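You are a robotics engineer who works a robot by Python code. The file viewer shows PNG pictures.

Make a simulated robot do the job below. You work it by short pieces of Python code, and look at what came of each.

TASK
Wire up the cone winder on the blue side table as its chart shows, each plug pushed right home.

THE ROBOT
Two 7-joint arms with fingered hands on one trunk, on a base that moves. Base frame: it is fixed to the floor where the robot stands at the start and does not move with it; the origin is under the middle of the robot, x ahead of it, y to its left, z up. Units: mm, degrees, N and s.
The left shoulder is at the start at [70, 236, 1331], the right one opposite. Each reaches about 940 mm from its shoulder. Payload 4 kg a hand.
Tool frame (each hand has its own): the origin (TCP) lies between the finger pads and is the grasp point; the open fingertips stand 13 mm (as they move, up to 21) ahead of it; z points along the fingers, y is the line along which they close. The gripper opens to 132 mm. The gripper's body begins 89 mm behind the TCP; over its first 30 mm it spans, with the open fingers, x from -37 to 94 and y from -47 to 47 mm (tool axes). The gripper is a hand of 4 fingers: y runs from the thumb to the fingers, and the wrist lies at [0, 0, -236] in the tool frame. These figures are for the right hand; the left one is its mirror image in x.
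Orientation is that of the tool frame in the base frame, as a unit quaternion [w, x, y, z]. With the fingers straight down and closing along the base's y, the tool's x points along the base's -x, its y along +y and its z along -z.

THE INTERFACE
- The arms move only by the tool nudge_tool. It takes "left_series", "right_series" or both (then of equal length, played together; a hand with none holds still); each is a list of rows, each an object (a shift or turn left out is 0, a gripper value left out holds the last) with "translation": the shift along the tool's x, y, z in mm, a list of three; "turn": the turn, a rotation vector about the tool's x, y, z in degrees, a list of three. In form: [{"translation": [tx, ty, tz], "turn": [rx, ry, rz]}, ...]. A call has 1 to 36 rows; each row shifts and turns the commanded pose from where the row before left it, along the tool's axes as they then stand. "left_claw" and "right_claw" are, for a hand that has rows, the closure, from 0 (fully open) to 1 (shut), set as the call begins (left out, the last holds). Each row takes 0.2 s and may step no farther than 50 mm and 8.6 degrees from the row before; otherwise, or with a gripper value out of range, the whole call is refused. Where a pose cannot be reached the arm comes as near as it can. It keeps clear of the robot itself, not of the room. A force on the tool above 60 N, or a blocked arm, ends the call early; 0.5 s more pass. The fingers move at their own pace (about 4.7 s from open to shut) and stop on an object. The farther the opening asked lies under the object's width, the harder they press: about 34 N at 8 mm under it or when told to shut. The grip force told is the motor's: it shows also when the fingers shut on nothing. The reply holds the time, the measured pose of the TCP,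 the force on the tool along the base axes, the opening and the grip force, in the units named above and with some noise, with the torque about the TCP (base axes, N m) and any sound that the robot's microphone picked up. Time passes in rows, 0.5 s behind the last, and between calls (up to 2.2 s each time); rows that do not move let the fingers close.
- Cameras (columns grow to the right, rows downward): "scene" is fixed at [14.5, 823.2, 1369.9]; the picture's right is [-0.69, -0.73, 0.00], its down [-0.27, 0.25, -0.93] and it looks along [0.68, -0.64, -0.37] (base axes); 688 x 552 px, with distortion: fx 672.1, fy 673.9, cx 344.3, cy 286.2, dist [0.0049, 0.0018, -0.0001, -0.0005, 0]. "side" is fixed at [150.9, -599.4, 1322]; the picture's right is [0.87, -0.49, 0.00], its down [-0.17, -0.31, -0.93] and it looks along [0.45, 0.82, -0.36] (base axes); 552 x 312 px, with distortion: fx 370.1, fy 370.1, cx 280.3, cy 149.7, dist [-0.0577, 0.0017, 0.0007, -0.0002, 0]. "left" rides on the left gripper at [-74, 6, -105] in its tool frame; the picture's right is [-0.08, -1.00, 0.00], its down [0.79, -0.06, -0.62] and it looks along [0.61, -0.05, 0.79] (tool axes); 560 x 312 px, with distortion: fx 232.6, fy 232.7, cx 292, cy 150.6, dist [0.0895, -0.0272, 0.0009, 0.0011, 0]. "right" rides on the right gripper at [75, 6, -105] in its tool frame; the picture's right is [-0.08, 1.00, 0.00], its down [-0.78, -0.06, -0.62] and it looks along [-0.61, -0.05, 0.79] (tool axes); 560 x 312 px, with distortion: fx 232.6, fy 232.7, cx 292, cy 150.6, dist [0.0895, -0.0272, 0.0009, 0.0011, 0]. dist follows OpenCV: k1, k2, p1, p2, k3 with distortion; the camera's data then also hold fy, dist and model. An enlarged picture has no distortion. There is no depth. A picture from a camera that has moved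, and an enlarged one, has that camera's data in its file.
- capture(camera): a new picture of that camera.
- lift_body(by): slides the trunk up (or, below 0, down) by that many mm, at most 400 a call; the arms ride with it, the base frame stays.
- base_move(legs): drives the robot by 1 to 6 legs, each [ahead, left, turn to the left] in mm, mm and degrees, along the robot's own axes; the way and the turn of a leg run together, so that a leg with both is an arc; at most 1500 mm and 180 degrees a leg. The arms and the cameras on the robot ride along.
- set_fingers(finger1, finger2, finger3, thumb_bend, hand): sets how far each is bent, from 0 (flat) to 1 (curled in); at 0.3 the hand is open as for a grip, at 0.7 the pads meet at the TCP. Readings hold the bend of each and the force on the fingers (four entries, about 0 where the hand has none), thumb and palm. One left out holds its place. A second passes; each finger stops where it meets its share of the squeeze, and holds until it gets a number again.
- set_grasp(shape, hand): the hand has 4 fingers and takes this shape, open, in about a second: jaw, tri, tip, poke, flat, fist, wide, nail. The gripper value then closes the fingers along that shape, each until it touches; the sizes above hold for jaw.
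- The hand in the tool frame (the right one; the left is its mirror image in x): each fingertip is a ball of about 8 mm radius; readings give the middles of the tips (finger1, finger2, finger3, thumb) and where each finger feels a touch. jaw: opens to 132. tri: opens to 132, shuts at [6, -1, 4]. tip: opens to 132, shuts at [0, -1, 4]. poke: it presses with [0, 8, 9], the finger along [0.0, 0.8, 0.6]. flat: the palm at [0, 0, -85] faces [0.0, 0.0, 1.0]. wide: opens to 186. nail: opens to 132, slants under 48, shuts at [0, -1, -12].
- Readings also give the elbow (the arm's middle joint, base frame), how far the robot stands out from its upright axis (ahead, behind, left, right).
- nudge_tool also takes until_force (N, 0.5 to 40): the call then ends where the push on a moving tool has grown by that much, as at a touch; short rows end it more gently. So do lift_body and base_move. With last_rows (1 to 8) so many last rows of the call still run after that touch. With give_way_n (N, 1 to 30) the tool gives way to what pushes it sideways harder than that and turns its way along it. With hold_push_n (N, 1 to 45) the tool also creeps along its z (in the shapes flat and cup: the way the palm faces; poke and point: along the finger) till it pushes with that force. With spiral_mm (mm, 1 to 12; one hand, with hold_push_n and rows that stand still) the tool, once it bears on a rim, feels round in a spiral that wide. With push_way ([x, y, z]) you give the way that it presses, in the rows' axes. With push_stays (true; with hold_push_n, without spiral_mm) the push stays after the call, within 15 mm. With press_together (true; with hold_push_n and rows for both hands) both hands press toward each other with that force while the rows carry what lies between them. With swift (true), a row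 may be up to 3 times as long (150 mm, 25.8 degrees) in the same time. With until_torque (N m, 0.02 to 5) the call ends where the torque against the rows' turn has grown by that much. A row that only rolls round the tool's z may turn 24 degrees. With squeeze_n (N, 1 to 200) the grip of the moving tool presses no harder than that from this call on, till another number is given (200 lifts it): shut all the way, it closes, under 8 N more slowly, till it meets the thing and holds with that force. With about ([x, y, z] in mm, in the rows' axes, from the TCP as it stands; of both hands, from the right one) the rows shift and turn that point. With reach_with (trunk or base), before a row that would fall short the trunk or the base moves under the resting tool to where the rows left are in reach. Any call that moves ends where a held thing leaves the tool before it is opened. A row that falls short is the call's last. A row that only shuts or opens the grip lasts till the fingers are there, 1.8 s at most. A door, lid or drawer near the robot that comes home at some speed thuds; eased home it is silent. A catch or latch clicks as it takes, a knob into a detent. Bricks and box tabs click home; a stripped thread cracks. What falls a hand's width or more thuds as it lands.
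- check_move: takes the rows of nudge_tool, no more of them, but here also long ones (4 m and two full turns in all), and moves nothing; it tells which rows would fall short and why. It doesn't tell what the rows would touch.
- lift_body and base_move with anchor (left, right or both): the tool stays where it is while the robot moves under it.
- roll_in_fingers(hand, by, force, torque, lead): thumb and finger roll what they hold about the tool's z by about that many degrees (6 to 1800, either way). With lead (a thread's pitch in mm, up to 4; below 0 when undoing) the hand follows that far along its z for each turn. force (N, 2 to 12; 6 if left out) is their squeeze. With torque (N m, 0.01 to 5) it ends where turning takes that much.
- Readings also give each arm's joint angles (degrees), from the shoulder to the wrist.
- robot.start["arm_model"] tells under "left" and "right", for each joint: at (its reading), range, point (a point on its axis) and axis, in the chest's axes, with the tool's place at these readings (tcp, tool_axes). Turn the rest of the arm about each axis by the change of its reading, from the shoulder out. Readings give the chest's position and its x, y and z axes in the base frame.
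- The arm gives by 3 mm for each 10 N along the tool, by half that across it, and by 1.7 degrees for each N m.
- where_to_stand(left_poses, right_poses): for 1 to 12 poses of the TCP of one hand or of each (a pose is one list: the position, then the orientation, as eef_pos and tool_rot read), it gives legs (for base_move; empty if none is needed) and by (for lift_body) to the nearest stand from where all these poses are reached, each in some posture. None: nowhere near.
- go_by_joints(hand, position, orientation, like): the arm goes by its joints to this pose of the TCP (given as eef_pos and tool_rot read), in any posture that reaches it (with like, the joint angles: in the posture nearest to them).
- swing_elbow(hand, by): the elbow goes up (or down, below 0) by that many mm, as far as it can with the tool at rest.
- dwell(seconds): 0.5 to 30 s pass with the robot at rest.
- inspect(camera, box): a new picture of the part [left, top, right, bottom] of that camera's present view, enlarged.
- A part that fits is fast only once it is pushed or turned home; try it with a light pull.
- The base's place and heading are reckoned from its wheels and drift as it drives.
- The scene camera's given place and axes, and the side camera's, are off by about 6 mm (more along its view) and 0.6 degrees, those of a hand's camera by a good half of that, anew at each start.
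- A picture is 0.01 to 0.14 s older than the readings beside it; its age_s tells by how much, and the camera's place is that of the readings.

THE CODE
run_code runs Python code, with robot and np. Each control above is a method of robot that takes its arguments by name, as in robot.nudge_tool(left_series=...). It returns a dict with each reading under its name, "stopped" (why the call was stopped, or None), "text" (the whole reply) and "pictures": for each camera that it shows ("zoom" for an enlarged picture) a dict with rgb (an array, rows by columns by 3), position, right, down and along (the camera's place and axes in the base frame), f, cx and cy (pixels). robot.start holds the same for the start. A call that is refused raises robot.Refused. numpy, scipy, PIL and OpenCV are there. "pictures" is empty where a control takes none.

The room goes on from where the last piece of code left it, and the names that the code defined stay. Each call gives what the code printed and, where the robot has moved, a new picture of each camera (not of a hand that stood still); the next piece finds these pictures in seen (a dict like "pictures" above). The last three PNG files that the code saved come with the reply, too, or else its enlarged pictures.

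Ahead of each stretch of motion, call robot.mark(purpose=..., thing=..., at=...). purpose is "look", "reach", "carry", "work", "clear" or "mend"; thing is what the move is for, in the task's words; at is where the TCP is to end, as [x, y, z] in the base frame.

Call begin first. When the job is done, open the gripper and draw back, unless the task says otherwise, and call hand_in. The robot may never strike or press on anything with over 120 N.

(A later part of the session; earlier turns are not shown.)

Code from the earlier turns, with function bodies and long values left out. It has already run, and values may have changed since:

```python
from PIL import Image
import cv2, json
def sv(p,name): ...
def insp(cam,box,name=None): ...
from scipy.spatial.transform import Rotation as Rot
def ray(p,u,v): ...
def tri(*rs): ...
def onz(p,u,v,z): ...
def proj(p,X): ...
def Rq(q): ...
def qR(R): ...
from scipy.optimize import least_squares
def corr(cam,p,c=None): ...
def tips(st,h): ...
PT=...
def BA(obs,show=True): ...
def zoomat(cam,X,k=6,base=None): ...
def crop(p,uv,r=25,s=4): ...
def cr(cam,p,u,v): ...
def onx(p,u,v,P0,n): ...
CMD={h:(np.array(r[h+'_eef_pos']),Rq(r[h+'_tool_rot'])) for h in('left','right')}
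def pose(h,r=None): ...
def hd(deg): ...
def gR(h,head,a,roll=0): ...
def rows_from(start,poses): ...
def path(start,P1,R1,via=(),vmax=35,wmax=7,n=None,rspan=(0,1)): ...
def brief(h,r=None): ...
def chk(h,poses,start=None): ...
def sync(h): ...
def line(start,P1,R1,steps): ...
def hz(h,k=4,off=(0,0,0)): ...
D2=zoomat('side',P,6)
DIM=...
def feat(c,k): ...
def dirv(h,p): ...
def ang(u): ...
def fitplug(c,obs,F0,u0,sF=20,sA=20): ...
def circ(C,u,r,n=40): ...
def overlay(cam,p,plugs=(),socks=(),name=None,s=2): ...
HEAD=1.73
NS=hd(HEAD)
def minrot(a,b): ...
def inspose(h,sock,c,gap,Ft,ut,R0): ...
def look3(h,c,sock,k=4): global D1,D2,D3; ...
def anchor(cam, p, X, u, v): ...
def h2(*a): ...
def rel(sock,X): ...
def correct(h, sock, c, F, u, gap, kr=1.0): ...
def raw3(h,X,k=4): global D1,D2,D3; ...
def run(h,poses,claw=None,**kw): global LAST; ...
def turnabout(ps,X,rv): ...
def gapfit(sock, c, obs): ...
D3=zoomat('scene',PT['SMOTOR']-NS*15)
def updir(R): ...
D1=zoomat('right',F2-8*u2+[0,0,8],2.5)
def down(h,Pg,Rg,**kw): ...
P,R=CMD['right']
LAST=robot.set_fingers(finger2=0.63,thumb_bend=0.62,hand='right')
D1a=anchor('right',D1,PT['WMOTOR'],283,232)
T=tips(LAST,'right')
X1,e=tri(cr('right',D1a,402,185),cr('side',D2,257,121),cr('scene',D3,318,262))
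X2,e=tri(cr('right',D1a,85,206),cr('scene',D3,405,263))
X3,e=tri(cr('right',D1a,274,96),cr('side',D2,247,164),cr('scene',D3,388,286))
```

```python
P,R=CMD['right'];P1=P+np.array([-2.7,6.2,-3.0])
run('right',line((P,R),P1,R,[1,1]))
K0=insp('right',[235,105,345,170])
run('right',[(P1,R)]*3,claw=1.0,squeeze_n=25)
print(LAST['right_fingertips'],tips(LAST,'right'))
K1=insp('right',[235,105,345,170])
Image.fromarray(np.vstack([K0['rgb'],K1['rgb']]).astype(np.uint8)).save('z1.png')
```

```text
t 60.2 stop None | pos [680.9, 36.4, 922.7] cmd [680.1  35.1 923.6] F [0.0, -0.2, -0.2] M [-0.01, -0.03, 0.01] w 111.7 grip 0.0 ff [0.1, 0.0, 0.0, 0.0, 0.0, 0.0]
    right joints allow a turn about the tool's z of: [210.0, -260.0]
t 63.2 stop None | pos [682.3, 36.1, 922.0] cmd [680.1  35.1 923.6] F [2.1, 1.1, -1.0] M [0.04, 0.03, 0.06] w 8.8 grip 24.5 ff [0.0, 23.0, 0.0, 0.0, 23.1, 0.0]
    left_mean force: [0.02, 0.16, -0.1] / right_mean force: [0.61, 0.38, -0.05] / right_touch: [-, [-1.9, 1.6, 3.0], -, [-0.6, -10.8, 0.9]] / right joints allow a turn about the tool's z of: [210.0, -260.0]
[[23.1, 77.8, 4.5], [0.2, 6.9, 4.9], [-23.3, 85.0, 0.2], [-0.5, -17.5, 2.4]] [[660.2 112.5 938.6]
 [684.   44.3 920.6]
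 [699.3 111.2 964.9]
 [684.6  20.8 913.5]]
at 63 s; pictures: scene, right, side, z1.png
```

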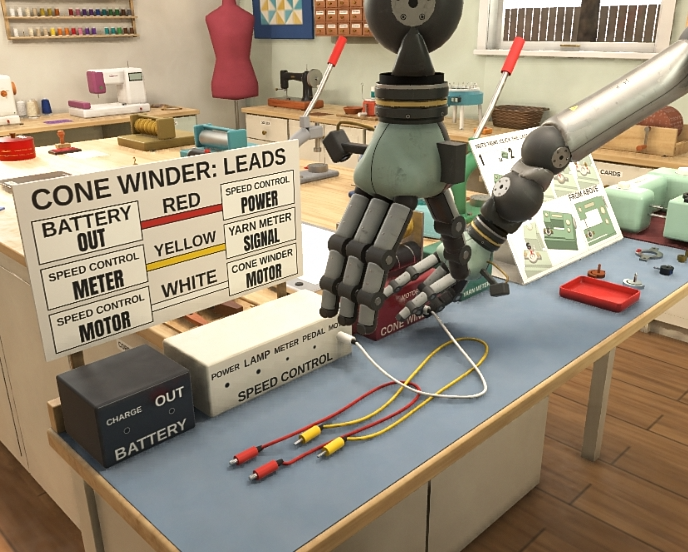

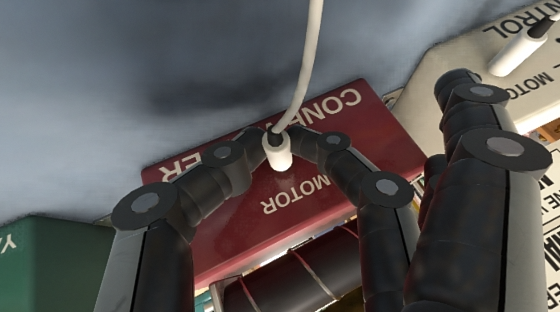

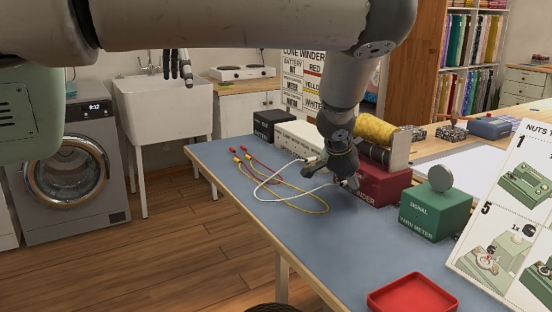

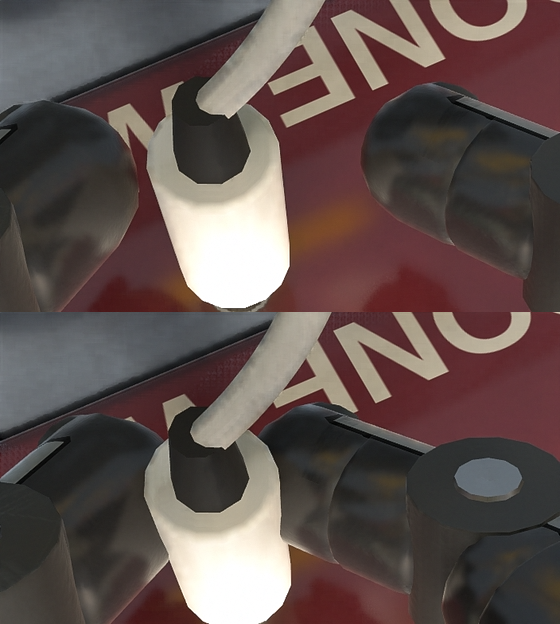

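```python
P,R=CMD['right'];Pm,Rm=pose('right')
gc=np.array([0,-4.8,2.5])
X=P+R@gc
robot.mark(purpose='work',thing='push the second white plug home in the cone winder MOTOR socket',at=(Pm+NS*9).round().tolist())
ps=[]
for k,d in [(4,1),(8,2),(11,4),(12,6),(12,8),(12,10),(12,12),(12,13),(12,14),(12,15),(12,16),(12,17),(12,17)]:
    a,b=turnabout((P,R),X,NS*k);ps.append((a+NS*d,b))
run('right',ps,until_force=22)
print(tips(LAST,'right'))
raw3('right',PT['WMOTOR']-NS*15)
```

```text
t 66.0 stop None | pos [693.8, 36.8, 922.3] cmd [697.1  34.8 924.2] F [-10.4, 0.1, -0.2] M [-0.02, 0.06, -0.06] w 8.8 grip 24.6 ff [0.1, 23.5, 0.0, 0.1, 24.6, 0.1]
    right_touch: [-, [-1.2, 2.1, 3.0], -, [-0.9, -11.3, 1.3]] / right joints allow a turn about the tool's z of: [200.0, -250.0] / heard: snap
[[671.5 107.9 954.7]
 [695.4  45.1 922.6]
 [712.4  99.7 976.7]
 [696.1  23.6 910.7]]
at 66 s; pictures: scene, right, side, z1.png, z2.png, z3.png
```

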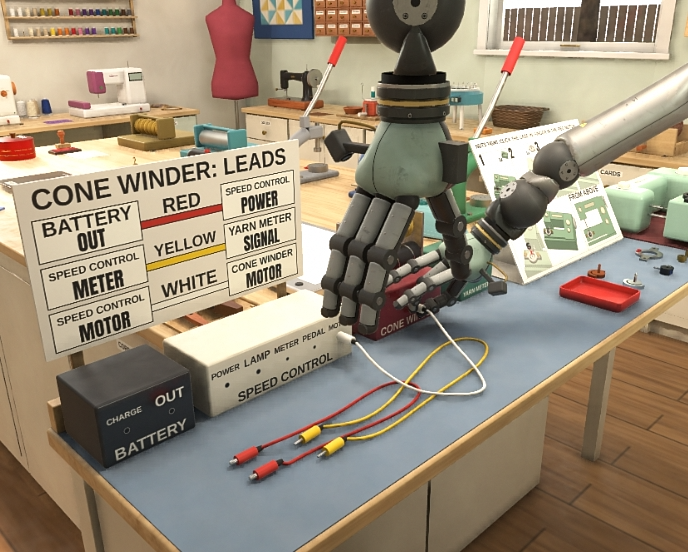

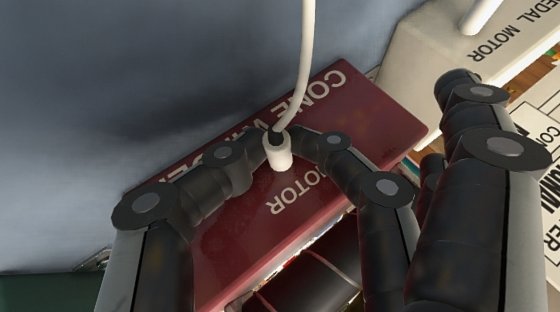

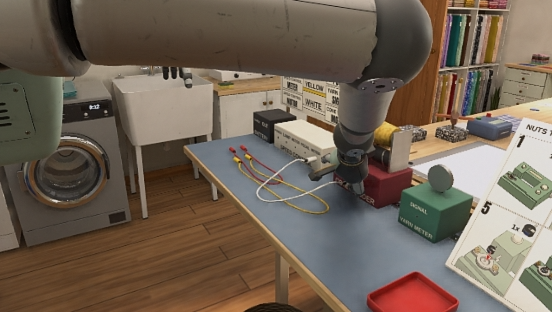

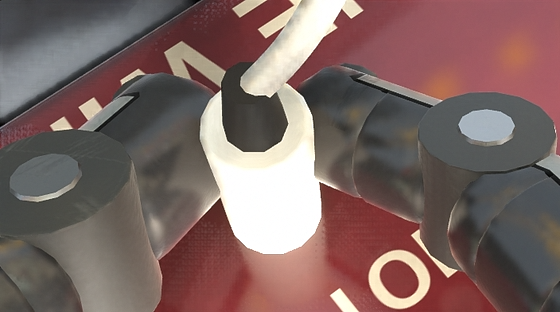

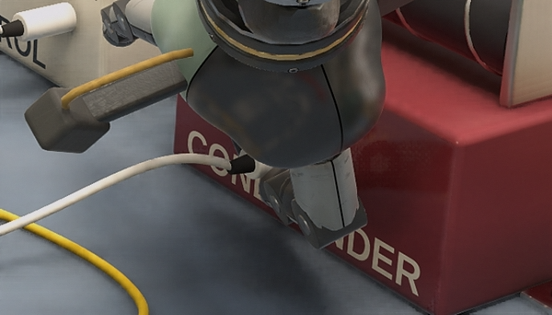

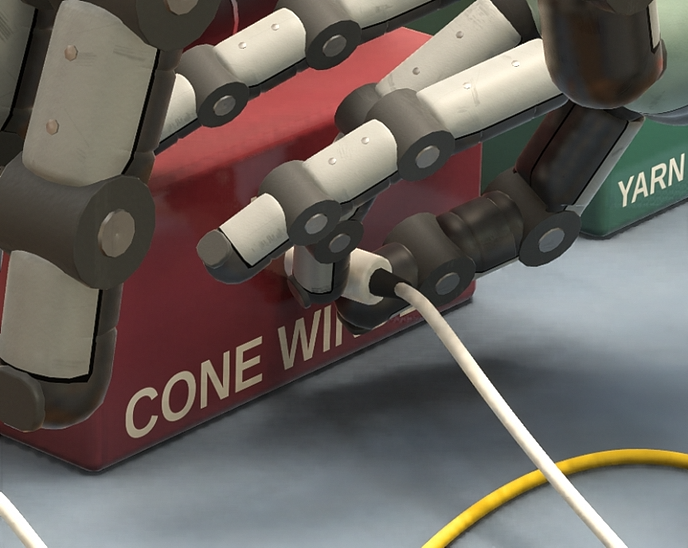

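```python
P,R=CMD['right']
robot.mark(purpose='work',thing='light pull on the seated white plug',at=(P-NS*8).round().tolist())
run('right',[(P-NS*d,R) for d in [4,7,8,8]])
D3=zoomat('scene',PT['WMOTOR']-NS*15);sv(D3,'z3.png')
P,R=CMD['right'];Pc=P+updir(R)*30-NS*14-R[:,1]*3
park=np.array([320,-240,1200.]);Rp=gR('right',0,0)
chk('right',[(Pc,R)]+path((Pc,R),park,Rp,via=[Pc+[-60,-60,90]]))
```

```text
t 67.1 stop None | pos [693.2, 36.1, 922.8] cmd [689.1  34.5 924.2] F [3.7, 3.2, -0.1] M [-0.01, -0.01, 0.0] w 8.8 grip 25.0 ff [0.0, 24.1, 0.1, 0.0, 23.9, 0.0]
    right_touch: [-, [0.1, 3.1, 2.6], -, [-0.8, -10.8, 1.5]] / right joints allow a turn about the tool's z of: [200.0, -250.0]
right hand would fall short: row 20 (row 20: joint 4, 5 at its end (1 is at the shoulder); short by 6.0 mm and 1.0 degrees; the last pose is in reach with the trunk moved by -50.0 mm; with reach_with the robot looks for a place from which the rows are in reach)
right fingertips at the last pose, as now bent (base frame): [[298.0, -163.0, 1194.0], [322.0, -233.0, 1193.0], [344.0, -160.0, 1195.0], [322.0, -257.0, 1195.0]]
at 67 s; pictures: scene, side, z3.png
```

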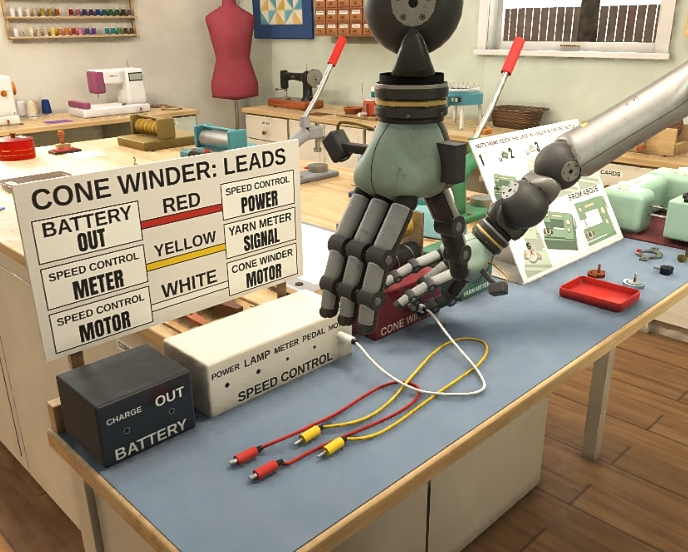

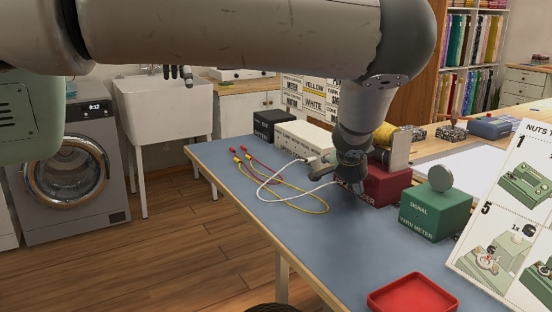

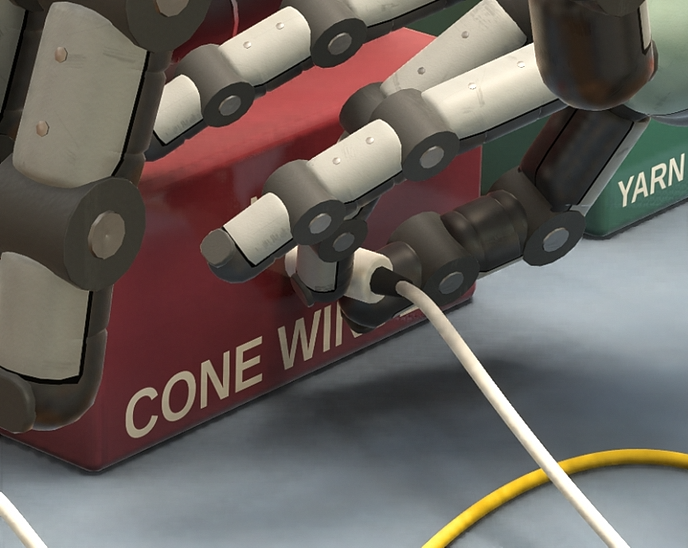

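```python
P,R=CMD['right'];park=np.array([400,-280,1230.])
robot.mark(purpose='clear',thing='let go of the second white plug',at=park.tolist())
Pa=P+NS*2-R[:,1]*2
run('right',[(Pa,R)]*3,claw=0.78);print(LAST['right_fingertips'])
assert LAST['right_fingertips'][1][1]-LAST['right_fingertips'][3][1]>36
ps=line((Pa,R),Pc,R,[1,2,3])+path((Pc,R),park,Rp,via=[Pc+[-50,-60,90]],vmax=42)
run('right',ps);print(LAST['right_elbow'])
A1=insp('scene',[220,405,370,495],'z1.png')
B2=zoomat('side',np.array([565,390,888.]),6);sv(B2,'z2.png')
E2=zoomat('side',np.array([680,100,920.]),4);sv(E2,'z3.png')
```

```text
t 68.9 stop None | pos [692.0, 34.5, 921.9] cmd [691.2  32.9 923.1] F [0.3, -0.4, -0.3] M [0.02, 0.02, -0.02] w 30.1 grip 0.2 ff [0.0, 0.1, 0.0, 0.1, 0.0, 0.0]
    left_mean force: [0.08, 0.04, -0.05] / right_mean force: [0.17, 0.4, -0.3] / right joints allow a turn about the tool's z of: [200.0, -250.0]
[[23.2, 98.2, -7.6], [-0.3, 23.4, 4.6], [-22.9, 97.4, -7.4], [-0.1, -24.8, 2.9]]
t 73.4 stop None | pos [402.2, -280.9, 1226.9] cmd [ 400. -280. 1230.] F [0.0, 0.2, 0.0] M [-0.03, 0.01, -0.06] w 29.9 grip 0.1 ff [0.0, 0.0, 0.0, 0.0, 0.1, 0.1]
    right joints allow a turn about the tool's z of: [100.0, -230.0]
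[193.0, -488.7, 1540.6]
at 73 s; pictures: scene, right, side, z1.png, z2.png, z3.png
```

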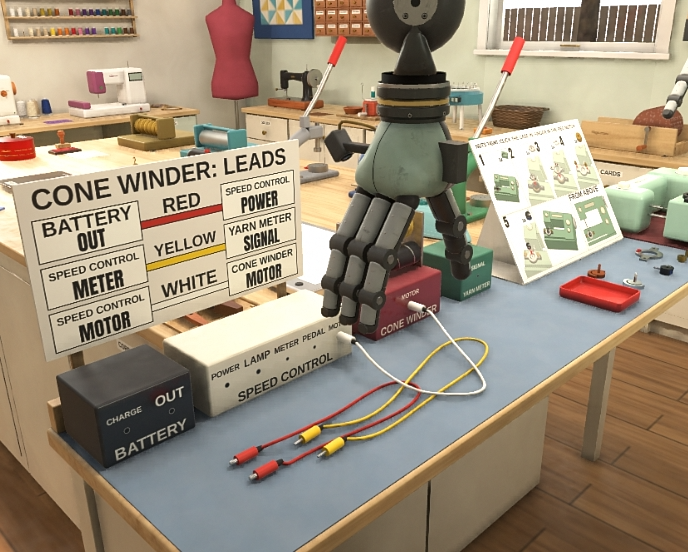

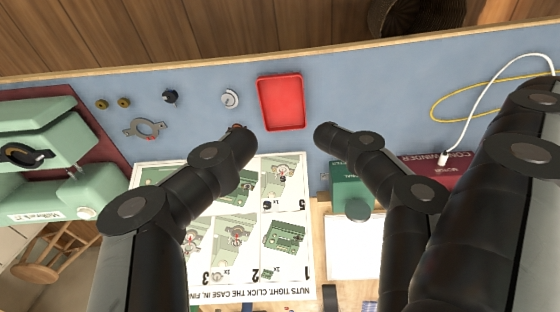

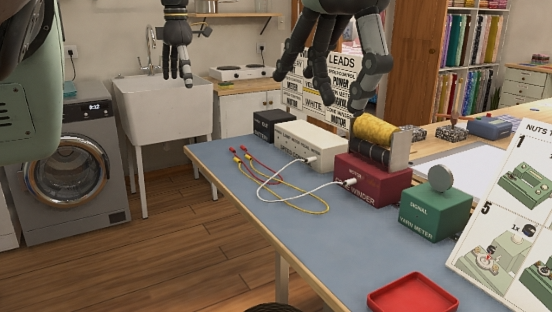

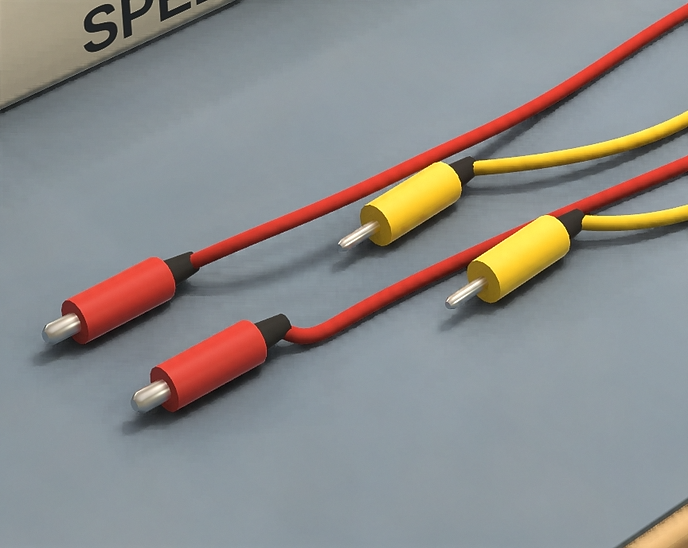

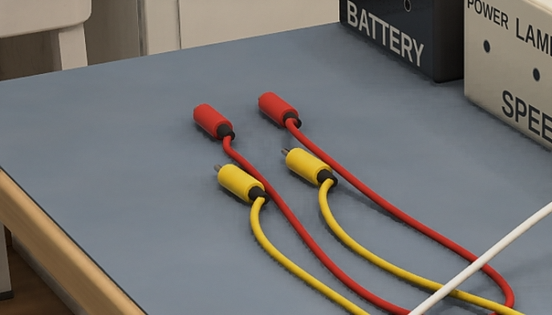

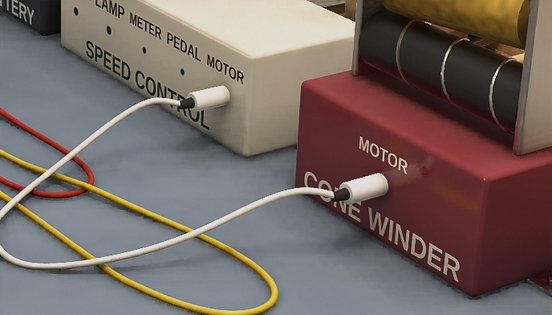

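```python
DIM['R'].update(L=29,pin=9.5);DIM['Y'].update(L=29,pin=14)
PLG={}
PLG['R1']=fitplug('R',[('scene',A1,'s',54,331,1.5),('scene',A1,'f',74,322,1),('scene',A1,'b',193,261,2),('side',B2,'r',290,118,1),('side',B2,'b',295,124,1)],np.array([594,467,889.]),hd(89))
PLG['R2']=fitplug('R',[('scene',A1,'s',144,399,1.5),('scene',A1,'f',164,389,1),('scene',A1,'b',286,324,2),('side',B2,'r',222,129,1),('side',B2,'b',227,135,1)],np.array([555,467,889.]),hd(89))
PLG['Y1']=fitplug('Y',[('scene',A1,'s',346,242,1.5),('scene',A1,'f',376,226,1),('scene',A1,'b',470,167,2),('side',B2,'r',321,172,1),('side',B2,'b',328,178,1)],np.array([574,384,889.]),hd(94))
PLG['Y2']=fitplug('Y',[('scene',A1,'s',454,300,1.5),('scene',A1,'f',484,282,1),('scene',A1,'b',578,220,2),('side',B2,'r',253,190,1),('side',B2,'b',260,196,1)],np.array([534,380,889.]),hd(94))
def topview(cam,p,z=885,xr=(460,720),yr=(200,540),s=2.5):
    xs=np.arange(xr[1],xr[0],-1/s);ys=np.arange(yr[1],yr[0],-1/s)
    X,Y=np.meshgrid(xs,ys,indexing='ij');uv=proj(corr(cam,p),np.stack([X.ravel(),Y.ravel(),np.full(X.size,float(z))],1)).reshape(*X.shape,2).astype(np.float32)
    im=cv2.remap(np.asarray(p['rgb']).astype(np.uint8),uv[...,0],uv[...,1],cv2.INTER_CUBIC)
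    for x in range(xr[0]//20*20+20,xr[1],20):
        r_=int((xr[1]-x)*s);im[r_,::4]=255;cv2.putText(im,str(x),(2,r_-2),0,.4,(255,255,255))
    for y in range(yr[0]//20*20+20,yr[1],20):
        c_=int((yr[1]-y)*s);im[::4,c_]=255;cv2.putText(im,str(y),(c_+2,im.shape[0]-4),0,.4,(255,255,255))
    return im
Tv=insp('scene',[190,360,440,520])
Image.fromarray(topview('scene',Tv)).save('z1.png');Image.fromarray(topview('side',B2)).save('z2.png')
```

```text
front [593.6 467.3 889.8] head,pitch [92.2  2.5] res [-0.8  0.8  0.4 -0.5  0.8  0.6 -1.4 -0.5  1.8 -0.1]
front [554.7 467.4 890.4] head,pitch [91.4  2.1] res [-1.   0.7  0.6 -0.4  0.6  0.5 -1.1 -0.6  1.5  0. ]
front [571.4 385.9 891.3] head,pitch [98.8  3.1] res [-0.5  1.3  0.1 -1.2  0.  -0.2 -2.2 -0.2  1.7  0.8]
front [532.8 381.6 890.9] head,pitch [98.   3.1] res [-0.6  0.9  0.2 -0.8  0.2  0.  -1.8 -0.5  1.6  0.8]
at 73 s; pictures: z1.png, z2.png
```

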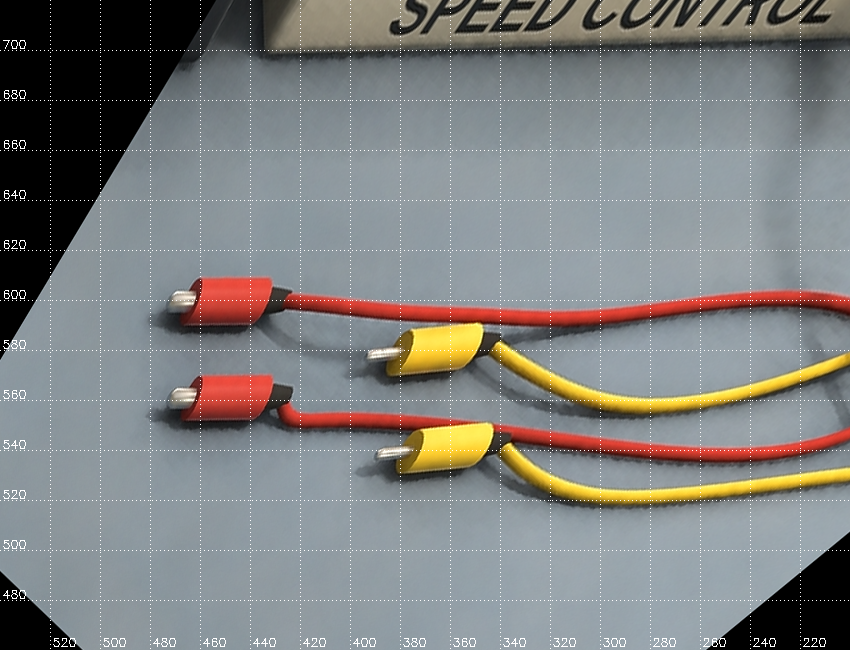

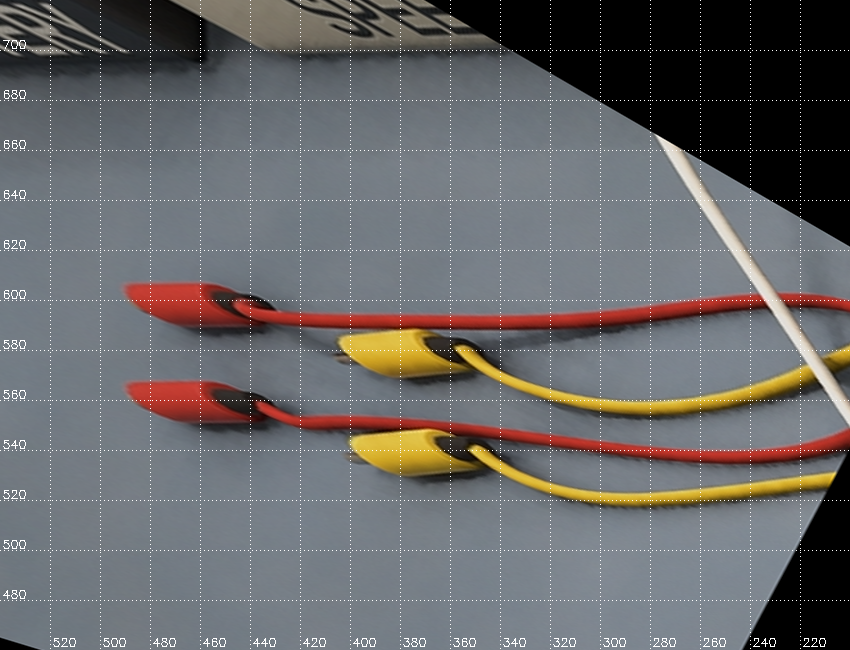

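```python
def fitflat(c,obs,F0,h0,sz=1.5):
    pc=[corr(o[0],o[1]) for o in obs]
    def res(x):
        u=hd(x[3]);return np.concatenate([(proj(p,x[:3]+feat(c,o[2])*u)-o[3:5])/o[5] for p,o in zip(pc,obs)]+[[(x[2]-889.2)/sz]])
    s=least_squares(res,np.r_[F0,h0]);print('front',s.x[:3],'head',round(s.x[3],1),'res',s.fun)
    return s.x[:3],hd(s.x[3])
PLG['R1']=fitflat('R',[('scene',A1,'s',54,331,1.5),('scene',A1,'f',74,322,1),('scene',A1,'b',193,261,2),('side',B2,'r',290,118,1),('side',B2,'b',295,124,1)],[594,467,889.],89)
PLG['R2']=fitflat('R',[('scene',A1,'s',144,399,1.5),('scene',A1,'f',164,389,1),('scene',A1,'b',286,324,2),('side',B2,'r',222,129,1),('side',B2,'b',227,135,1)],[555,467,889.],89)
sync('left')
F2,u2=PLG['R1'];hR=ang(u2)[0];Rg=gR('right',hR,0)
G=F2-17*u2;pre=np.array([G[0],G[1],925.])
ps=path(CMD['left'],pre,Rg,via=[pre+[-20,0,110]])
print(len(ps))
for roll in (35,42):
    Ri=gR('right',HEAD,0,roll)
    chk('left',ps+[(pre-[0,0,43],Rg),(pre,Rg),(np.array([640,408,916.]),Ri),(np.array([690,410,916.]),Ri),(np.array([640,408,946.]),Ri),(np.array([556,450,882.]),Rg),(np.array([685,495,916.]),Ri),(np.array([690,306,916.]),Ri)])
```

```text
front [594.8 466.7 888.8] head 90.0 res [-1.3  1.4  0.1 -0.1  2.2 -0.6 -0.8 -0.5  1.7 -0.6 -0.3]
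front [555.6 466.8 889.5] head 89.6 res [-1.4  1.2  0.4 -0.1  1.8 -0.5 -0.6 -0.5  1.4 -0.4  0.2]
17
left hand would fall short: row 18, 20, 21, 22, 23, 24, 25 (row 18: joint 1, 2 at its end (1 is at the shoulder); short by 44.0 mm and 0.0 degrees; another posture of the arm reaches the last pose; with reach_with the robot looks for a place from which the rows are in reach)
left fingertips at the last pose, as now bent (base frame): [[710.0, 371.0, 956.0], [687.0, 370.0, 956.0], [664.0, 369.0, 956.0], [691.0, 247.0, 871.0]]
left hand would fall short: row 18, 20, 21, 22, 23, 24, 25 (row 18: joint 1, 2 at its end (1 is at the shoulder); short by 44.0 mm and 0.0 degrees; another posture of the arm reaches the last pose; with reach_with the robot looks for a place from which the rows are in reach)
left fingertips at the last pose, as now bent (base frame): [[710.0, 366.0, 964.0], [687.0, 365.0, 964.0], [664.0, 364.0, 964.0], [691.0, 253.0, 864.0]]
at 73 s; pictures: scene, side
```

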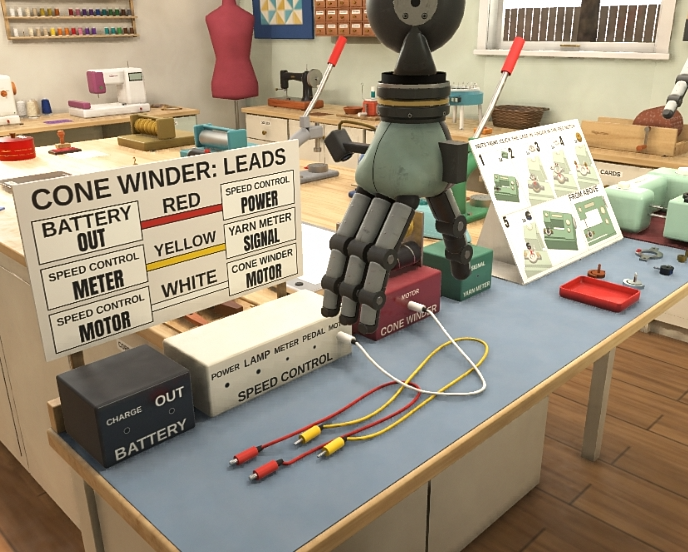

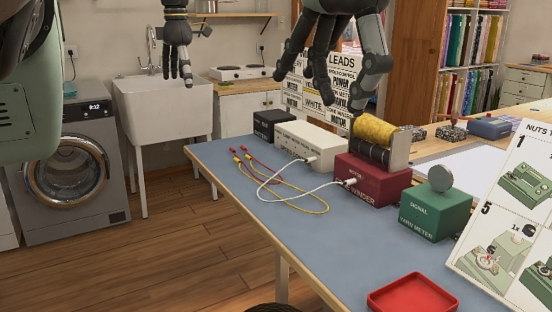

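```python
AM=robot.start['arm_model']
def fk(h,q,full=False):
    m=AM[h];Rm=np.eye(3);t=np.zeros(3);pts=[]
    for i in range(7):
        p=np.array(m['point'][i]);a=np.array(m['axis'][i]);a=a/np.linalg.norm(a)
        pts.append(Rm@p+t)
        Ri=Rot.from_rotvec(a*np.radians(q[i]-m['at'][i])).as_matrix()
        t=Rm@(p-Ri@p)+t;Rm=Rm@Ri
    C=np.array(LAST['chest axes']).T;c=np.array(LAST['chest position'])
    P=C@(Rm@np.array(m['tcp'])+t)+c;R=C@Rm@np.array(m['tool_axes']).T
    return (P,R,np.array(pts)@C.T+c) if full else (P,R)
print(fk('right',LAST['right_joint angles'])[0],LAST['right_eef_pos'],fk('left',LAST['left_joint angles'])[0],LAST['left_eef_pos'],LAST['left_joint angles'],LAST['chest position'])
def ik(h,P,R,q0,w=0.02):
    lo,hi=np.array(AM[h]['range']).T;q0=np.array(q0,float)
    def res(q):
        p,r=fk(h,q);return np.r_[p-P,300*Rot.from_matrix(r@R.T).as_rotvec(),w*(q-q0)]
    s=least_squares(res,np.clip(q0,lo+3.1,hi-3.1),bounds=(lo+3,hi-3));return s.x,np.linalg.norm(s.fun[:6])
qn=np.array(LAST['left_joint angles'])
rng=np.random.default_rng(0);lo,hi=np.array(AM['left']['range']).T
sols=[]
for i in range(40):
    q,e=ik('left',pre,Rg,rng.uniform(lo,hi))
    if e<1: sols.append(q)
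for q in sorted(sols,key=lambda q:q[1]):
    tr=[fk('left',qn+(q-qn)*s) for s in np.linspace(0,1,11)];Pt=np.array([a for a,b in tr]);d=(pre-Pt[0]);d/=np.linalg.norm(d)
    print(q,'elbow',fk('left',q,True)[2][3],'dev %.0f'%np.linalg.norm(np.cross(Pt-Pt[0],d),axis=1).max(),'minz %.0f maxx %.0f'%(Pt[:,2].min(),Pt[:,0].max()))
```

```text
[ 399.3 -283.1 1228.9] [402.2, -280.9, 1226.9] [ 393.6  394.  1143.2] [396.9, 394.6, 1140.7] [-11.5, 123.6, 14.4, 125.7, -69.8, 26.5, -131.7] [3.4, 0.7, 1332.6]
[105.5   5.5 142.7  72.7  40.3  29.2   5.7] elbow [ 407.7  286.6 1401.2] dev 628 minz 882 maxx 595
[106.1   6.1 144.   73.   38.6  29.7   4.5] elbow [ 406.7  289.4 1404.1] dev 628 minz 880 maxx 595
[106.1   6.1 144.   73.   38.6  29.7   4.5] elbow [ 406.7  289.4 1404.1] dev 628 minz 880 maxx 595
[106.1   6.1 144.   73.   38.6  29.7   4.5] elbow [ 406.7  289.5 1404. ] dev 628 minz 880 maxx 595
[  33.4   10.    25.1   76.   -16.4 -111.1  169. ] elbow [ 280.7  308.2 1065.5] dev 366 minz 925 maxx 642
[  31.9   12.9   17.1   76.6    4.1 -110.8  154.8] elbow [ 273.2  321.1 1063.5] dev 379 minz 925 maxx 656
[  31.8   13.8   14.9   76.4    9.7 -110.9  151. ] elbow [ 272.3  325.  1064.1] dev 383 minz 925 maxx 660
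[  31.8   15.3   11.    75.7   19.4 -111.3  144.2] elbow [ 271.8  332.2 1066.3] dev 391 minz 925 maxx 665
[  32.4   17.2    6.3   74.4   30.5 -112.   136.5] elbow [ 273.1  340.8 1070.6] dev 402 minz 925 maxx 670
[  32.4   17.3    6.3   74.4   30.7 -112.   136.3] elbow [ 273.2  340.9 1070.7] dev 402 minz 925 maxx 670
[ 105.2   41.5 -144.    70.2  -51.    24.5  -58.1] elbow [ 339.   450.8 1380.1] dev 167 minz 862 maxx 595
[ 105.2   41.5 -144.    70.2  -51.    24.5  -58.1] elbow [ 339.   450.8 1380.1] dev 167 minz 862 maxx 595
[ 78.7  48.6 -87.6  59.2 -81.   -3.2 -79.9] elbow [ 318.1  474.4 1285.2] dev 114 minz 906 maxx 595
[ 78.7  48.6 -87.6  59.2 -81.   -3.2 -79.9] elbow [ 318.   474.4 1285.2] dev 114 minz 906 maxx 595
[ 78.8  48.6 -87.8  59.2 -80.9  -3.1 -79.8] elbow [ 318.1  474.4 1285.6] dev 114 minz 906 maxx 595
[ 79.1  48.7 -88.4  59.3 -80.7  -2.8 -79.7] elbow [ 318.3  474.4 1286.5] dev 113 minz 906 maxx 595
[ 78.7  48.7 -87.6  59.2 -81.   -3.2 -79.9] elbow [ 318.   474.4 1285.2] dev 114 minz 906 maxx 595
[ 79.5  48.7 -89.3  59.5 -80.4  -2.3 -79.4] elbow [ 318.4  474.6 1287.9] dev 112 minz 906 maxx 595
[ 80.7  48.7 -91.7  60.  -79.4  -0.9 -78.8] elbow [ 318.9  474.7 1291.7] dev 110 minz 904 maxx 595
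at 73 s; pictures: none, as the robot has not moved
```

```python
qs=np.array([85,47,-100,63,-75,3,-76.])
def test(name,P,R,q0=qs):
    q,e=ik('left',np.array(P,float),R,q0);print(name,q,'err %.1f'%e,'elbow',fk('left',q,True)[2][3]);return q
test('R1 pick',[595,450,882],Rg);test('R2 pick',[556,450,882],Rg);test('Y1',[575,367,882],gR('right',94,0))
for s in('OUT','POWER','METER','SIGNAL'):
    for roll in(30,38):
        test(s+' front %d'%roll,PT[s]+[-10,4,-6],gR('right',HEAD,0,roll))
        test(s+' rear  %d'%roll,PT[s]+[-10,-4,-6],gR('left',HEAD,0,roll),qs+[0,0,0,0,0,0,90])
test('R2 pick rear',[556,450,882],gR('left',90,0),qs+[0,0,0,0,0,0,180])
```

```text
R1 pick [  80.6   46.4 -101.4   57.6  -71.2    4.2  -77.5] err 0.0 elbow [ 326.8  464.9 1284.6]
R2 pick [  80.1   54.1 -100.4   71.   -70.8    0.5  -72.6] err 0.0 elbow [ 293.8  497.8 1288.7]
Y1 [ 79.4  46.7 -98.2  73.4 -72.7  -2.4 -59.2] err 0.0 elbow [ 325.2  465.9 1281.1]
OUT front 30 [  80.7   11.6 -144.    15.2  -69.    20.2 -162.1] err 4.8 elbow [ 405.   286.1 1252.4]
OUT rear  30 [  73.4   31.4 -144.     5.5   -4.7   83.1   51.9] err 29.7 elbow [ 355.8  399.5 1221.3]
OUT front 38 [  78.5    8.7 -144.    13.8  -71.5   12.6 -160.6] err 8.4 elbow [ 403.9  268.6 1239.5]
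OUT rear  38 [  73.9   34.9 -139.6   10.2   -0.1   83.9   54.6] err 43.1 elbow [ 348.   416.4 1228.2]
POWER front 30 [  81.1    4.2 -144.    16.1  -73.3   20.3 -156.6] err 3.3 elbow [ 409.3  241.4 1254.3]
POWER rear  30 [  75.4   24.8 -144.     7.8  -14.9   81.3   48.2] err 4.6 elbow [ 375.9  363.5 1227.4]
POWER front 38 [  78.9    1.3 -144.    14.4  -76.2   12.7 -155.5] err 10.1 elbow [ 405.9  223.6 1241.2]
POWER rear  38 [  73.8   28.9 -138.9   10.2   -0.2   83.1   58.9] err 15.1 elbow [ 364.5  384.5 1222.8]
METER front 30 [  81.4   -4.9 -144.    16.9  -77.3   20.8 -149.7] err 9.3 elbow [ 406.6  186.6 1256.6]
METER rear  30 [  83.8   23.7 -128.8   27.9  -45.7   60.3   28.5] err 0.1 elbow [ 393.5  351.6 1278.3]
METER front 38 [  79.2   -7.6 -144.    15.1  -80.6   13.5 -149.1] err 19.8 elbow [ 400.8  170.  1244.4]
METER rear  38 [  80.4   24.7 -130.5   23.8  -33.1   70.3   36. ] err 0.1 elbow [ 387.3  357.7 1259. ]
SIGNAL front 30 [  61.7  -20.   -41.2   29.2  -62.3  -83.2 -169. ] err 153.9 elbow [ 362.2   96.2 1202.7]
SIGNAL rear  30 [  78.7  -20.  -144.    14.8  -15.1   52.1   88.2] err 15.6 elbow [ 378.6   98.2 1245.5]
SIGNAL front 38 [  59.9  -20.   -43.3   31.4  -61.7  -89.2 -169. ] err 174.7 elbow [ 357.1   95.4 1192.7]
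SIGNAL rear  38 [  74.5  -18.  -144.    10.5   -2.5   54.5   94.1] err 8.9 elbow [ 375.9  109.7 1222. ]
R2 pick rear [  80.1   54.2 -100.4   71.   -70.8    0.5  107.4] err 0.0 elbow [ 293.7  497.9 1288.7]
at 73 s; pictures: none, as the robot has not moved
```

```python
keep=LAST
for dz in (-100,-160):
    LAST=dict(keep);LAST['chest position']=(np.array(keep['chest position'])+[0,0,dz]).tolist();print('---',dz)
    test('R1 pick',[595,450,882],Rg);test('R2 pick',[556,450,882],Rg);test('Y2',[535,365,882],gR('right',94,0))
    for s in('OUT','POWER','METER'):
        test(s+' front',PT[s]+[-10,4,-6],gR('right',HEAD,0,34))
    for s in('OUT','POWER','METER','SIGNAL'):
        test(s+' rear ',PT[s]+[-10,-4,-6],gR('left',HEAD,0,34),qs+[0,0,0,0,0,0,90])
    Pj=np.array([575,447,990.]);q=test('joint goal',Pj,Rg)
    print(np.array([fk('left',qn+(q-qn)*s)[0] for s in np.linspace(0,1,9)]).round().tolist())
    q,e=ik('right',*pose('right'),keep['right_joint angles']);print('right anchored',q,e,fk('right',q,True)[2][3])
LAST=keep
q=test('joint goal now',np.array([575,447,1150.]),Rg);print(np.array([fk('left',qn+(q-qn)*s)[0] for s in np.linspace(0,1,9)]).round().tolist())
```

```text
--- -100
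R1 pick [  92.4   50.  -102.4   65.   -81.     5.9  -74.8] err 0.0 elbow [ 316.6  480.6 1236.8]
R2 pick [  93.1   57.3 -102.2   77.7  -81.     3.7  -69.6] err 0.0 elbow [ 283.1  510.1 1238.4]
Y2 [  93.3   55.3 -101.6   92.1  -81.     1.6  -49.3] err 0.0 elbow [ 292.5  502.6 1239.7]
OUT front [  95.4   15.3 -144.    32.5  -76.4   14.6 -159.5] err 0.1 elbow [ 410.4  308.4 1240.1]
POWER front [  95.6    7.5 -144.    33.7  -80.1   16.9 -153. ] err 0.1 elbow [ 417.3  261.4 1241.8]
METER front [  97.8   -0.4 -144.    39.6  -81.    19.7 -142.4] err 12.1 elbow [ 417.1  213.5 1254.9]
OUT rear  [  80.2   34.4 -144.     5.     9.    93.7   66.9] err 20.1 elbow [ 357.9  415.6 1157.7]
POWER rear  [  91.    29.3 -144.    21.8  -37.4   81.8   31.4] err 4.3 elbow [ 382.   388.2 1213.4]
METER rear  [  93.9   28.1 -125.4   34.5  -58.5   62.    22. ] err 0.0 elbow [ 388.6  375.5 1236.8]
SIGNAL rear  [  88.4  -17.8 -130.5   18.9  -30.3   54.7   76.4] err 0.1 elbow [ 392.4  105.5 1203.9]
joint goal [ 117.9   50.3 -125.7   76.3  -81.    20.2  -67.9] err 0.0 elbow [ 291.8  485.  1330.3]
[[394.0, 394.0, 1043.0], [393.0, 448.0, 1034.0], [395.0, 469.0, 1002.0], [408.0, 459.0, 961.0], [434.0, 428.0, 925.0], [465.0, 394.0, 905.0], [499.0, 378.0, 903.0], [537.0, 394.0, 927.0], [575.0, 447.0, 990.0]]
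right anchored [ 167.    38.2 -137.7  114.4  -81.    53.    54.9] 11.590573707621221 [ 156.5 -435.  1506.1]
--- -160
R1 pick [ 105.9   49.  -115.9   68.4  -81.    14.8  -71.9] err 0.0 elbow [ 313.   478.  1228.6]
R2 pick [ 109.2   56.1 -116.9   80.8  -81.    12.2  -66.9] err 0.0 elbow [ 279.4  506.8 1231.3]
Y2 [ 108.5   54.3 -113.3   95.   -81.    10.   -46.8] err 0.0 elbow [ 287.8  499.7 1233.4]
OUT front [ 101.9   16.2 -143.4   35.3  -80.9   14.9 -162.3] err 0.0 elbow [ 406.3  313.4 1218.2]
POWER front [ 105.2   11.  -144.    45.3  -81.    17.  -150.6] err 8.7 elbow [ 408.7  282.6 1239.2]
METER front [ 107.1    2.5 -144.    50.3  -81.    21.3 -140. ] err 21.1 elbow [ 409.6  231.1 1251.1]
OUT rear  [  99.1   37.1 -144.    26.5  -49.7   79.4   17.8] err 42.4 elbow [ 358.2  429.2 1193.8]
POWER rear  [ 100.2   31.2 -144.    29.2  -49.5   79.4   23.9] err 11.3 elbow [ 375.9  398.6 1202.8]
METER rear  [ 100.7   28.5 -127.6   37.1  -63.4   64.3   21.4] err 0.0 elbow [ 384.7  378.4 1213.4]
SIGNAL rear  [  94.8  -16.6 -124.7   21.9  -39.3   54.8   71.7] err 0.1 elbow [ 395.5  110.3 1182.8]
joint goal [ 128.8   45.5 -136.3   75.5  -81.    29.3  -68.6] err 0.0 elbow [ 285.6  467.  1317.7]
[[394.0, 394.0, 983.0], [390.0, 445.0, 973.0], [392.0, 458.0, 940.0], [408.0, 436.0, 901.0], [436.0, 396.0, 872.0], [469.0, 359.0, 860.0], [503.0, 348.0, 868.0], [541.0, 378.0, 906.0], [575.0, 447.0, 990.0]]
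right anchored [ 167.    28.6 -142.3  103.1  -81.    60.7   47. ] 47.76368557226395 [ 164.4 -386.4 1473.1]
joint goal now [ 128.8   45.5 -136.3   75.5  -81.    29.3  -68.6] err 0.0 elbow [ 285.6  467.  1477.7]
[[394.0, 394.0, 1143.0], [390.0, 445.0, 1133.0], [392.0, 458.0, 1100.0], [408.0, 436.0, 1061.0], [436.0, 396.0, 1032.0], [469.0, 359.0, 1020.0], [503.0, 348.0, 1028.0], [541.0, 378.0, 1066.0], [575.0, 447.0, 1150.0]]
at 73 s; pictures: none, as the robot has not moved
```

```python
a=corr('right',robot.start['pictures']['right'])
print('basket',[onz(a,*uv,z).round().tolist() for z in(0,300) for uv in[(312,30),(393,25),(352,0)]])
a=corr('left',robot.start['pictures']['left']);print('base',[onz(a,*uv,120).round().tolist() for uv in[(352,27),(413,35),(313,67),(432,73)]])
keep=LAST
def errs(roll):
    L=[(np.array([595,450,882.]),Rg,qs),(np.array([535,365,882.]),gR('right',94,0),qs)]
    L+=[(PT[s]+[-6,4,-6],gR('right',HEAD,0,roll),qs+[0,-30,-30,-20,0,0,-70]) for s in('OUT','POWER','METER')]
    L+=[(PT[s]+[-6,-4,-6],gR('left',HEAD,0,roll),qs+[0,-20,-20,-20,40,50,110]) for s in('OUT','POWER','METER','SIGNAL')]
    return np.array([ik('left',*x)[1] for x in L])
for sh in [(0,0,-50),(0,0,-80),(0,-100,-60),(50,0,0),(50,0,-40),(70,0,0)]:
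    LAST=dict(keep);LAST['chest position']=(np.array(keep['chest position'])+sh).tolist();print(sh,errs(32))
LAST=keep
```

```text
basket [[598.0, 72.0, 0.0], [614.0, 457.0, 0.0], [495.0, 254.0, 0.0], [537.0, 53.0, 300.0], [550.0, 348.0, 300.0], [459.0, 193.0, 300.0]]
base [[279.0, 131.0, 120.0], [264.0, -137.0, 120.0], [103.0, 273.0, 120.0], [110.0, -292.0, 120.0]]
(0, 0, -50) [ 0.   0.   1.3  0.6  8.  26.7  4.1  0.   5.4]
(0, 0, -80) [ 0.   0.   0.   0.   8.3 24.8  5.4  0.   0.3]
(0, -100, -60) [ 0.   0.  16.4  5.9  1.8 69.1 35.4  4.9  0. ]
(50, 0, 0) [0.  0.  0.  0.  0.  3.1 0.  0.  0. ]
(50, 0, -40) [0.  0.  0.  0.  0.  7.6 0.  0.  0. ]
(70, 0, 0) [0. 0. 0. 0. 0. 0. 0. 0. 0.]
at 73 s; pictures: none, as the robot has not moved
```

```python
robot.mark(purpose='reach',thing='first plug of the red lead',at=[595,450,882])
LAST=robot.base_move(legs=[[60,0,0]]);print(LAST['stopped'],LAST['robot x, y, heading'],LAST['chest position'])
LAST=robot.set_grasp(shape='nail',hand='left');sync('left');sync('right');brief('left')
c=robot.capture(camera='scene')['pictures']['scene'];print(c['position'],robot.capture(camera='side')['pictures']['side']['position'])
qn=np.array(LAST['left_joint angles'])
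for Pj in([585,448,980],[570,445,1000],[560,445,1020]):
    q=test('goal',Pj,Rg);print(np.array([fk('left',qn+(q-qn)*s)[0] for s in np.linspace(0,1,9)]).round().tolist())
```

```text
None [59.6, -4.0, 0.1] [67.5, 0.1, 1332.9]
t 75.9 stop None | pos [456.2, 394.2, 1141.0] cmd [ 456.2  394.2 1141. ] F [0.4, -0.3, -0.5] M [0.0, 0.01, -0.02] w 131.5 grip 0.0 ff [0.0, 0.1, 0.0, 0.0, 0.0, 0.0]
    
[  14.5  823.2 1369.9] [ 150.9 -599.4 1322. ]
goal [  93.1   62.4 -101.9   86.2  -81.     2.1  -66.1] err 0.0 elbow [ 317.5  527.3 1337.4]
[[453.0, 393.0, 1144.0], [456.0, 447.0, 1136.0], [456.0, 481.0, 1108.0], [461.0, 491.0, 1069.0], [474.0, 481.0, 1028.0], [495.0, 460.0, 993.0], [521.0, 440.0, 970.0], [551.0, 433.0, 964.0], [585.0, 448.0, 980.0]]
goal [ 100.4   64.4 -108.3   91.6  -81.     4.3  -63.1] err 0.0 elbow [ 305.   534.2 1356. ]
[[453.0, 393.0, 1144.0], [452.0, 446.0, 1136.0], [449.0, 476.0, 1109.0], [453.0, 482.0, 1072.0], [466.0, 469.0, 1033.0], [486.0, 446.0, 1002.0], [511.0, 427.0, 984.0], [539.0, 424.0, 981.0], [570.0, 445.0, 1000.0]]
goal [ 108.1   65.4 -114.9   95.1  -81.     6.7  -61.4] err 0.0 elbow [ 295.4  537.8 1374.1]
[[453.0, 393.0, 1144.0], [449.0, 446.0, 1137.0], [444.0, 473.0, 1110.0], [447.0, 475.0, 1074.0], [461.0, 458.0, 1038.0], [481.0, 434.0, 1011.0], [506.0, 416.0, 996.0], [532.0, 417.0, 997.0], [560.0, 445.0, 1020.0]]
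at 76 s; pictures: scene, right, left, side
```

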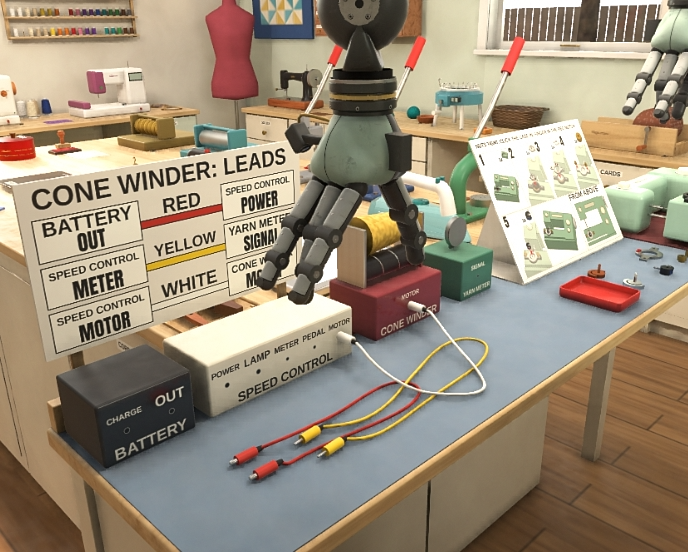

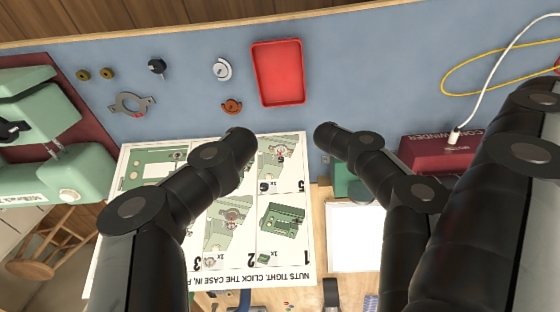

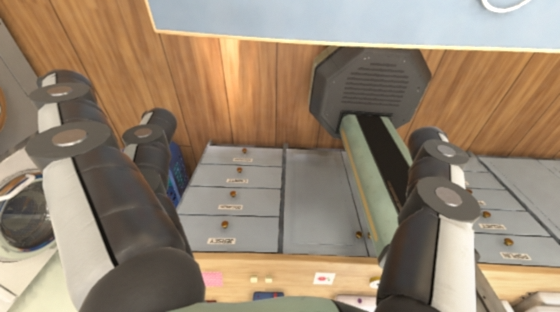

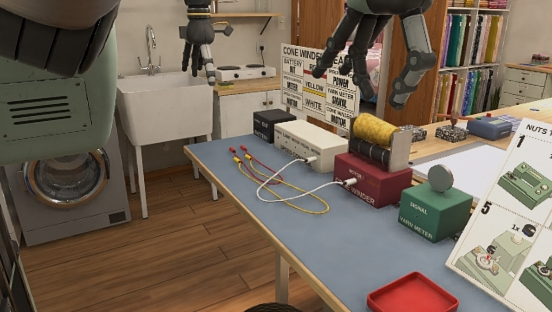

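```python
P,R=CMD['left']
run('left',[(P+[0,12,-1],R)],claw=0.835)
Pj=np.array([590,449,965.]);q=test('goal',Pj,Rg,qs+[8,10,-8,20,0,0,10])
LAST=robot.go_by_joints(hand='left',position=Pj.tolist(),orientation=qR(Rg),like=q.tolist());CMD['left']=(Pj,Rg);brief('left')
print(LAST['left_joint angles'],LAST['left_fingertips'],LAST['left_bend'])
T=tips(LAST,'left');print(T)
D1=zoomat('left',(G+T[1])/2,1.7);overlay('left',D1,[('R',*PLG['R1']),('R',*PLG['R2'])],name='z1.png')
D2=zoomat('side',T[[1,3]].mean(0),6);D3=zoomat('scene',T[[1,3]].mean(0),5);sv(D2,'z2.png');sv(D3,'z3.png')
for cam,z in (('left',D1),('side',D2),('scene',D3)): print(cam,proj(corr(cam,z),T).tolist())
```

```text
t 77.3 stop None | pos [456.8, 405.2, 1138.3] cmd [ 456.2  406.2 1140. ] F [-0.6, 0.7, 0.6] M [-0.01, 0.02, -0.02] w 67.8 grip 0.0 ff [0.1, 0.1, 0.1, 0.0, 0.1, 0.1]
    left joints allow a turn about the tool's z of: [40.0, -300.0]
goal [  94.9   61.  -107.5   85.   -77.     3.5  -65.9] err 0.0 elbow [ 324.6  524.2 1340.7]
t 82.1 stop None | pos [589.7, 449.0, 965.1] cmd [590. 449. 965.] F [0.6, 0.4, 0.3] M [-0.02, 0.01, 0.02] w 22.1 grip 0.1 ff [0.1, 0.0, 0.0, 0.1, 0.1, 0.1]
    
[95.0, 62.0, -106.8, 86.5, -77.7, 3.0, -65.4] [[-22.6, 97.1, -7.0], [-0.2, 19.1, -11.1], [22.5, 98.4, -8.4], [0.3, -21.3, -11.8]] [0.06, 0.69, 0.05, 0.52]
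[[492.6 471.6 972.1]
 [570.6 449.2 976.2]
 [491.3 426.5 973.5]
 [611.  448.7 976.9]]
left [[-63.92557762917238, 128.42863478045388], [233.40663853112665, 222.78627257385727], [-5.831804946640716, 256.84936728990135], [367.1427351570554, 233.6832566536521]]
side [[84.46635861738378, 178.24273174967902], [239.90142633089152, 161.495489755886], [111.03298457678994, 199.6414269589098], [310.30632449918517, 150.25432366425068]]
scene [[531.4217361542767, 506.8084744678517], [394.05714335615664, 309.0565840463551], [700.92182316061, 419.6989712302214], [293.2184398253912, 241.3966029687076]]
at 82 s; pictures: scene, left, side, z1.png, z2.png, z3.png
```

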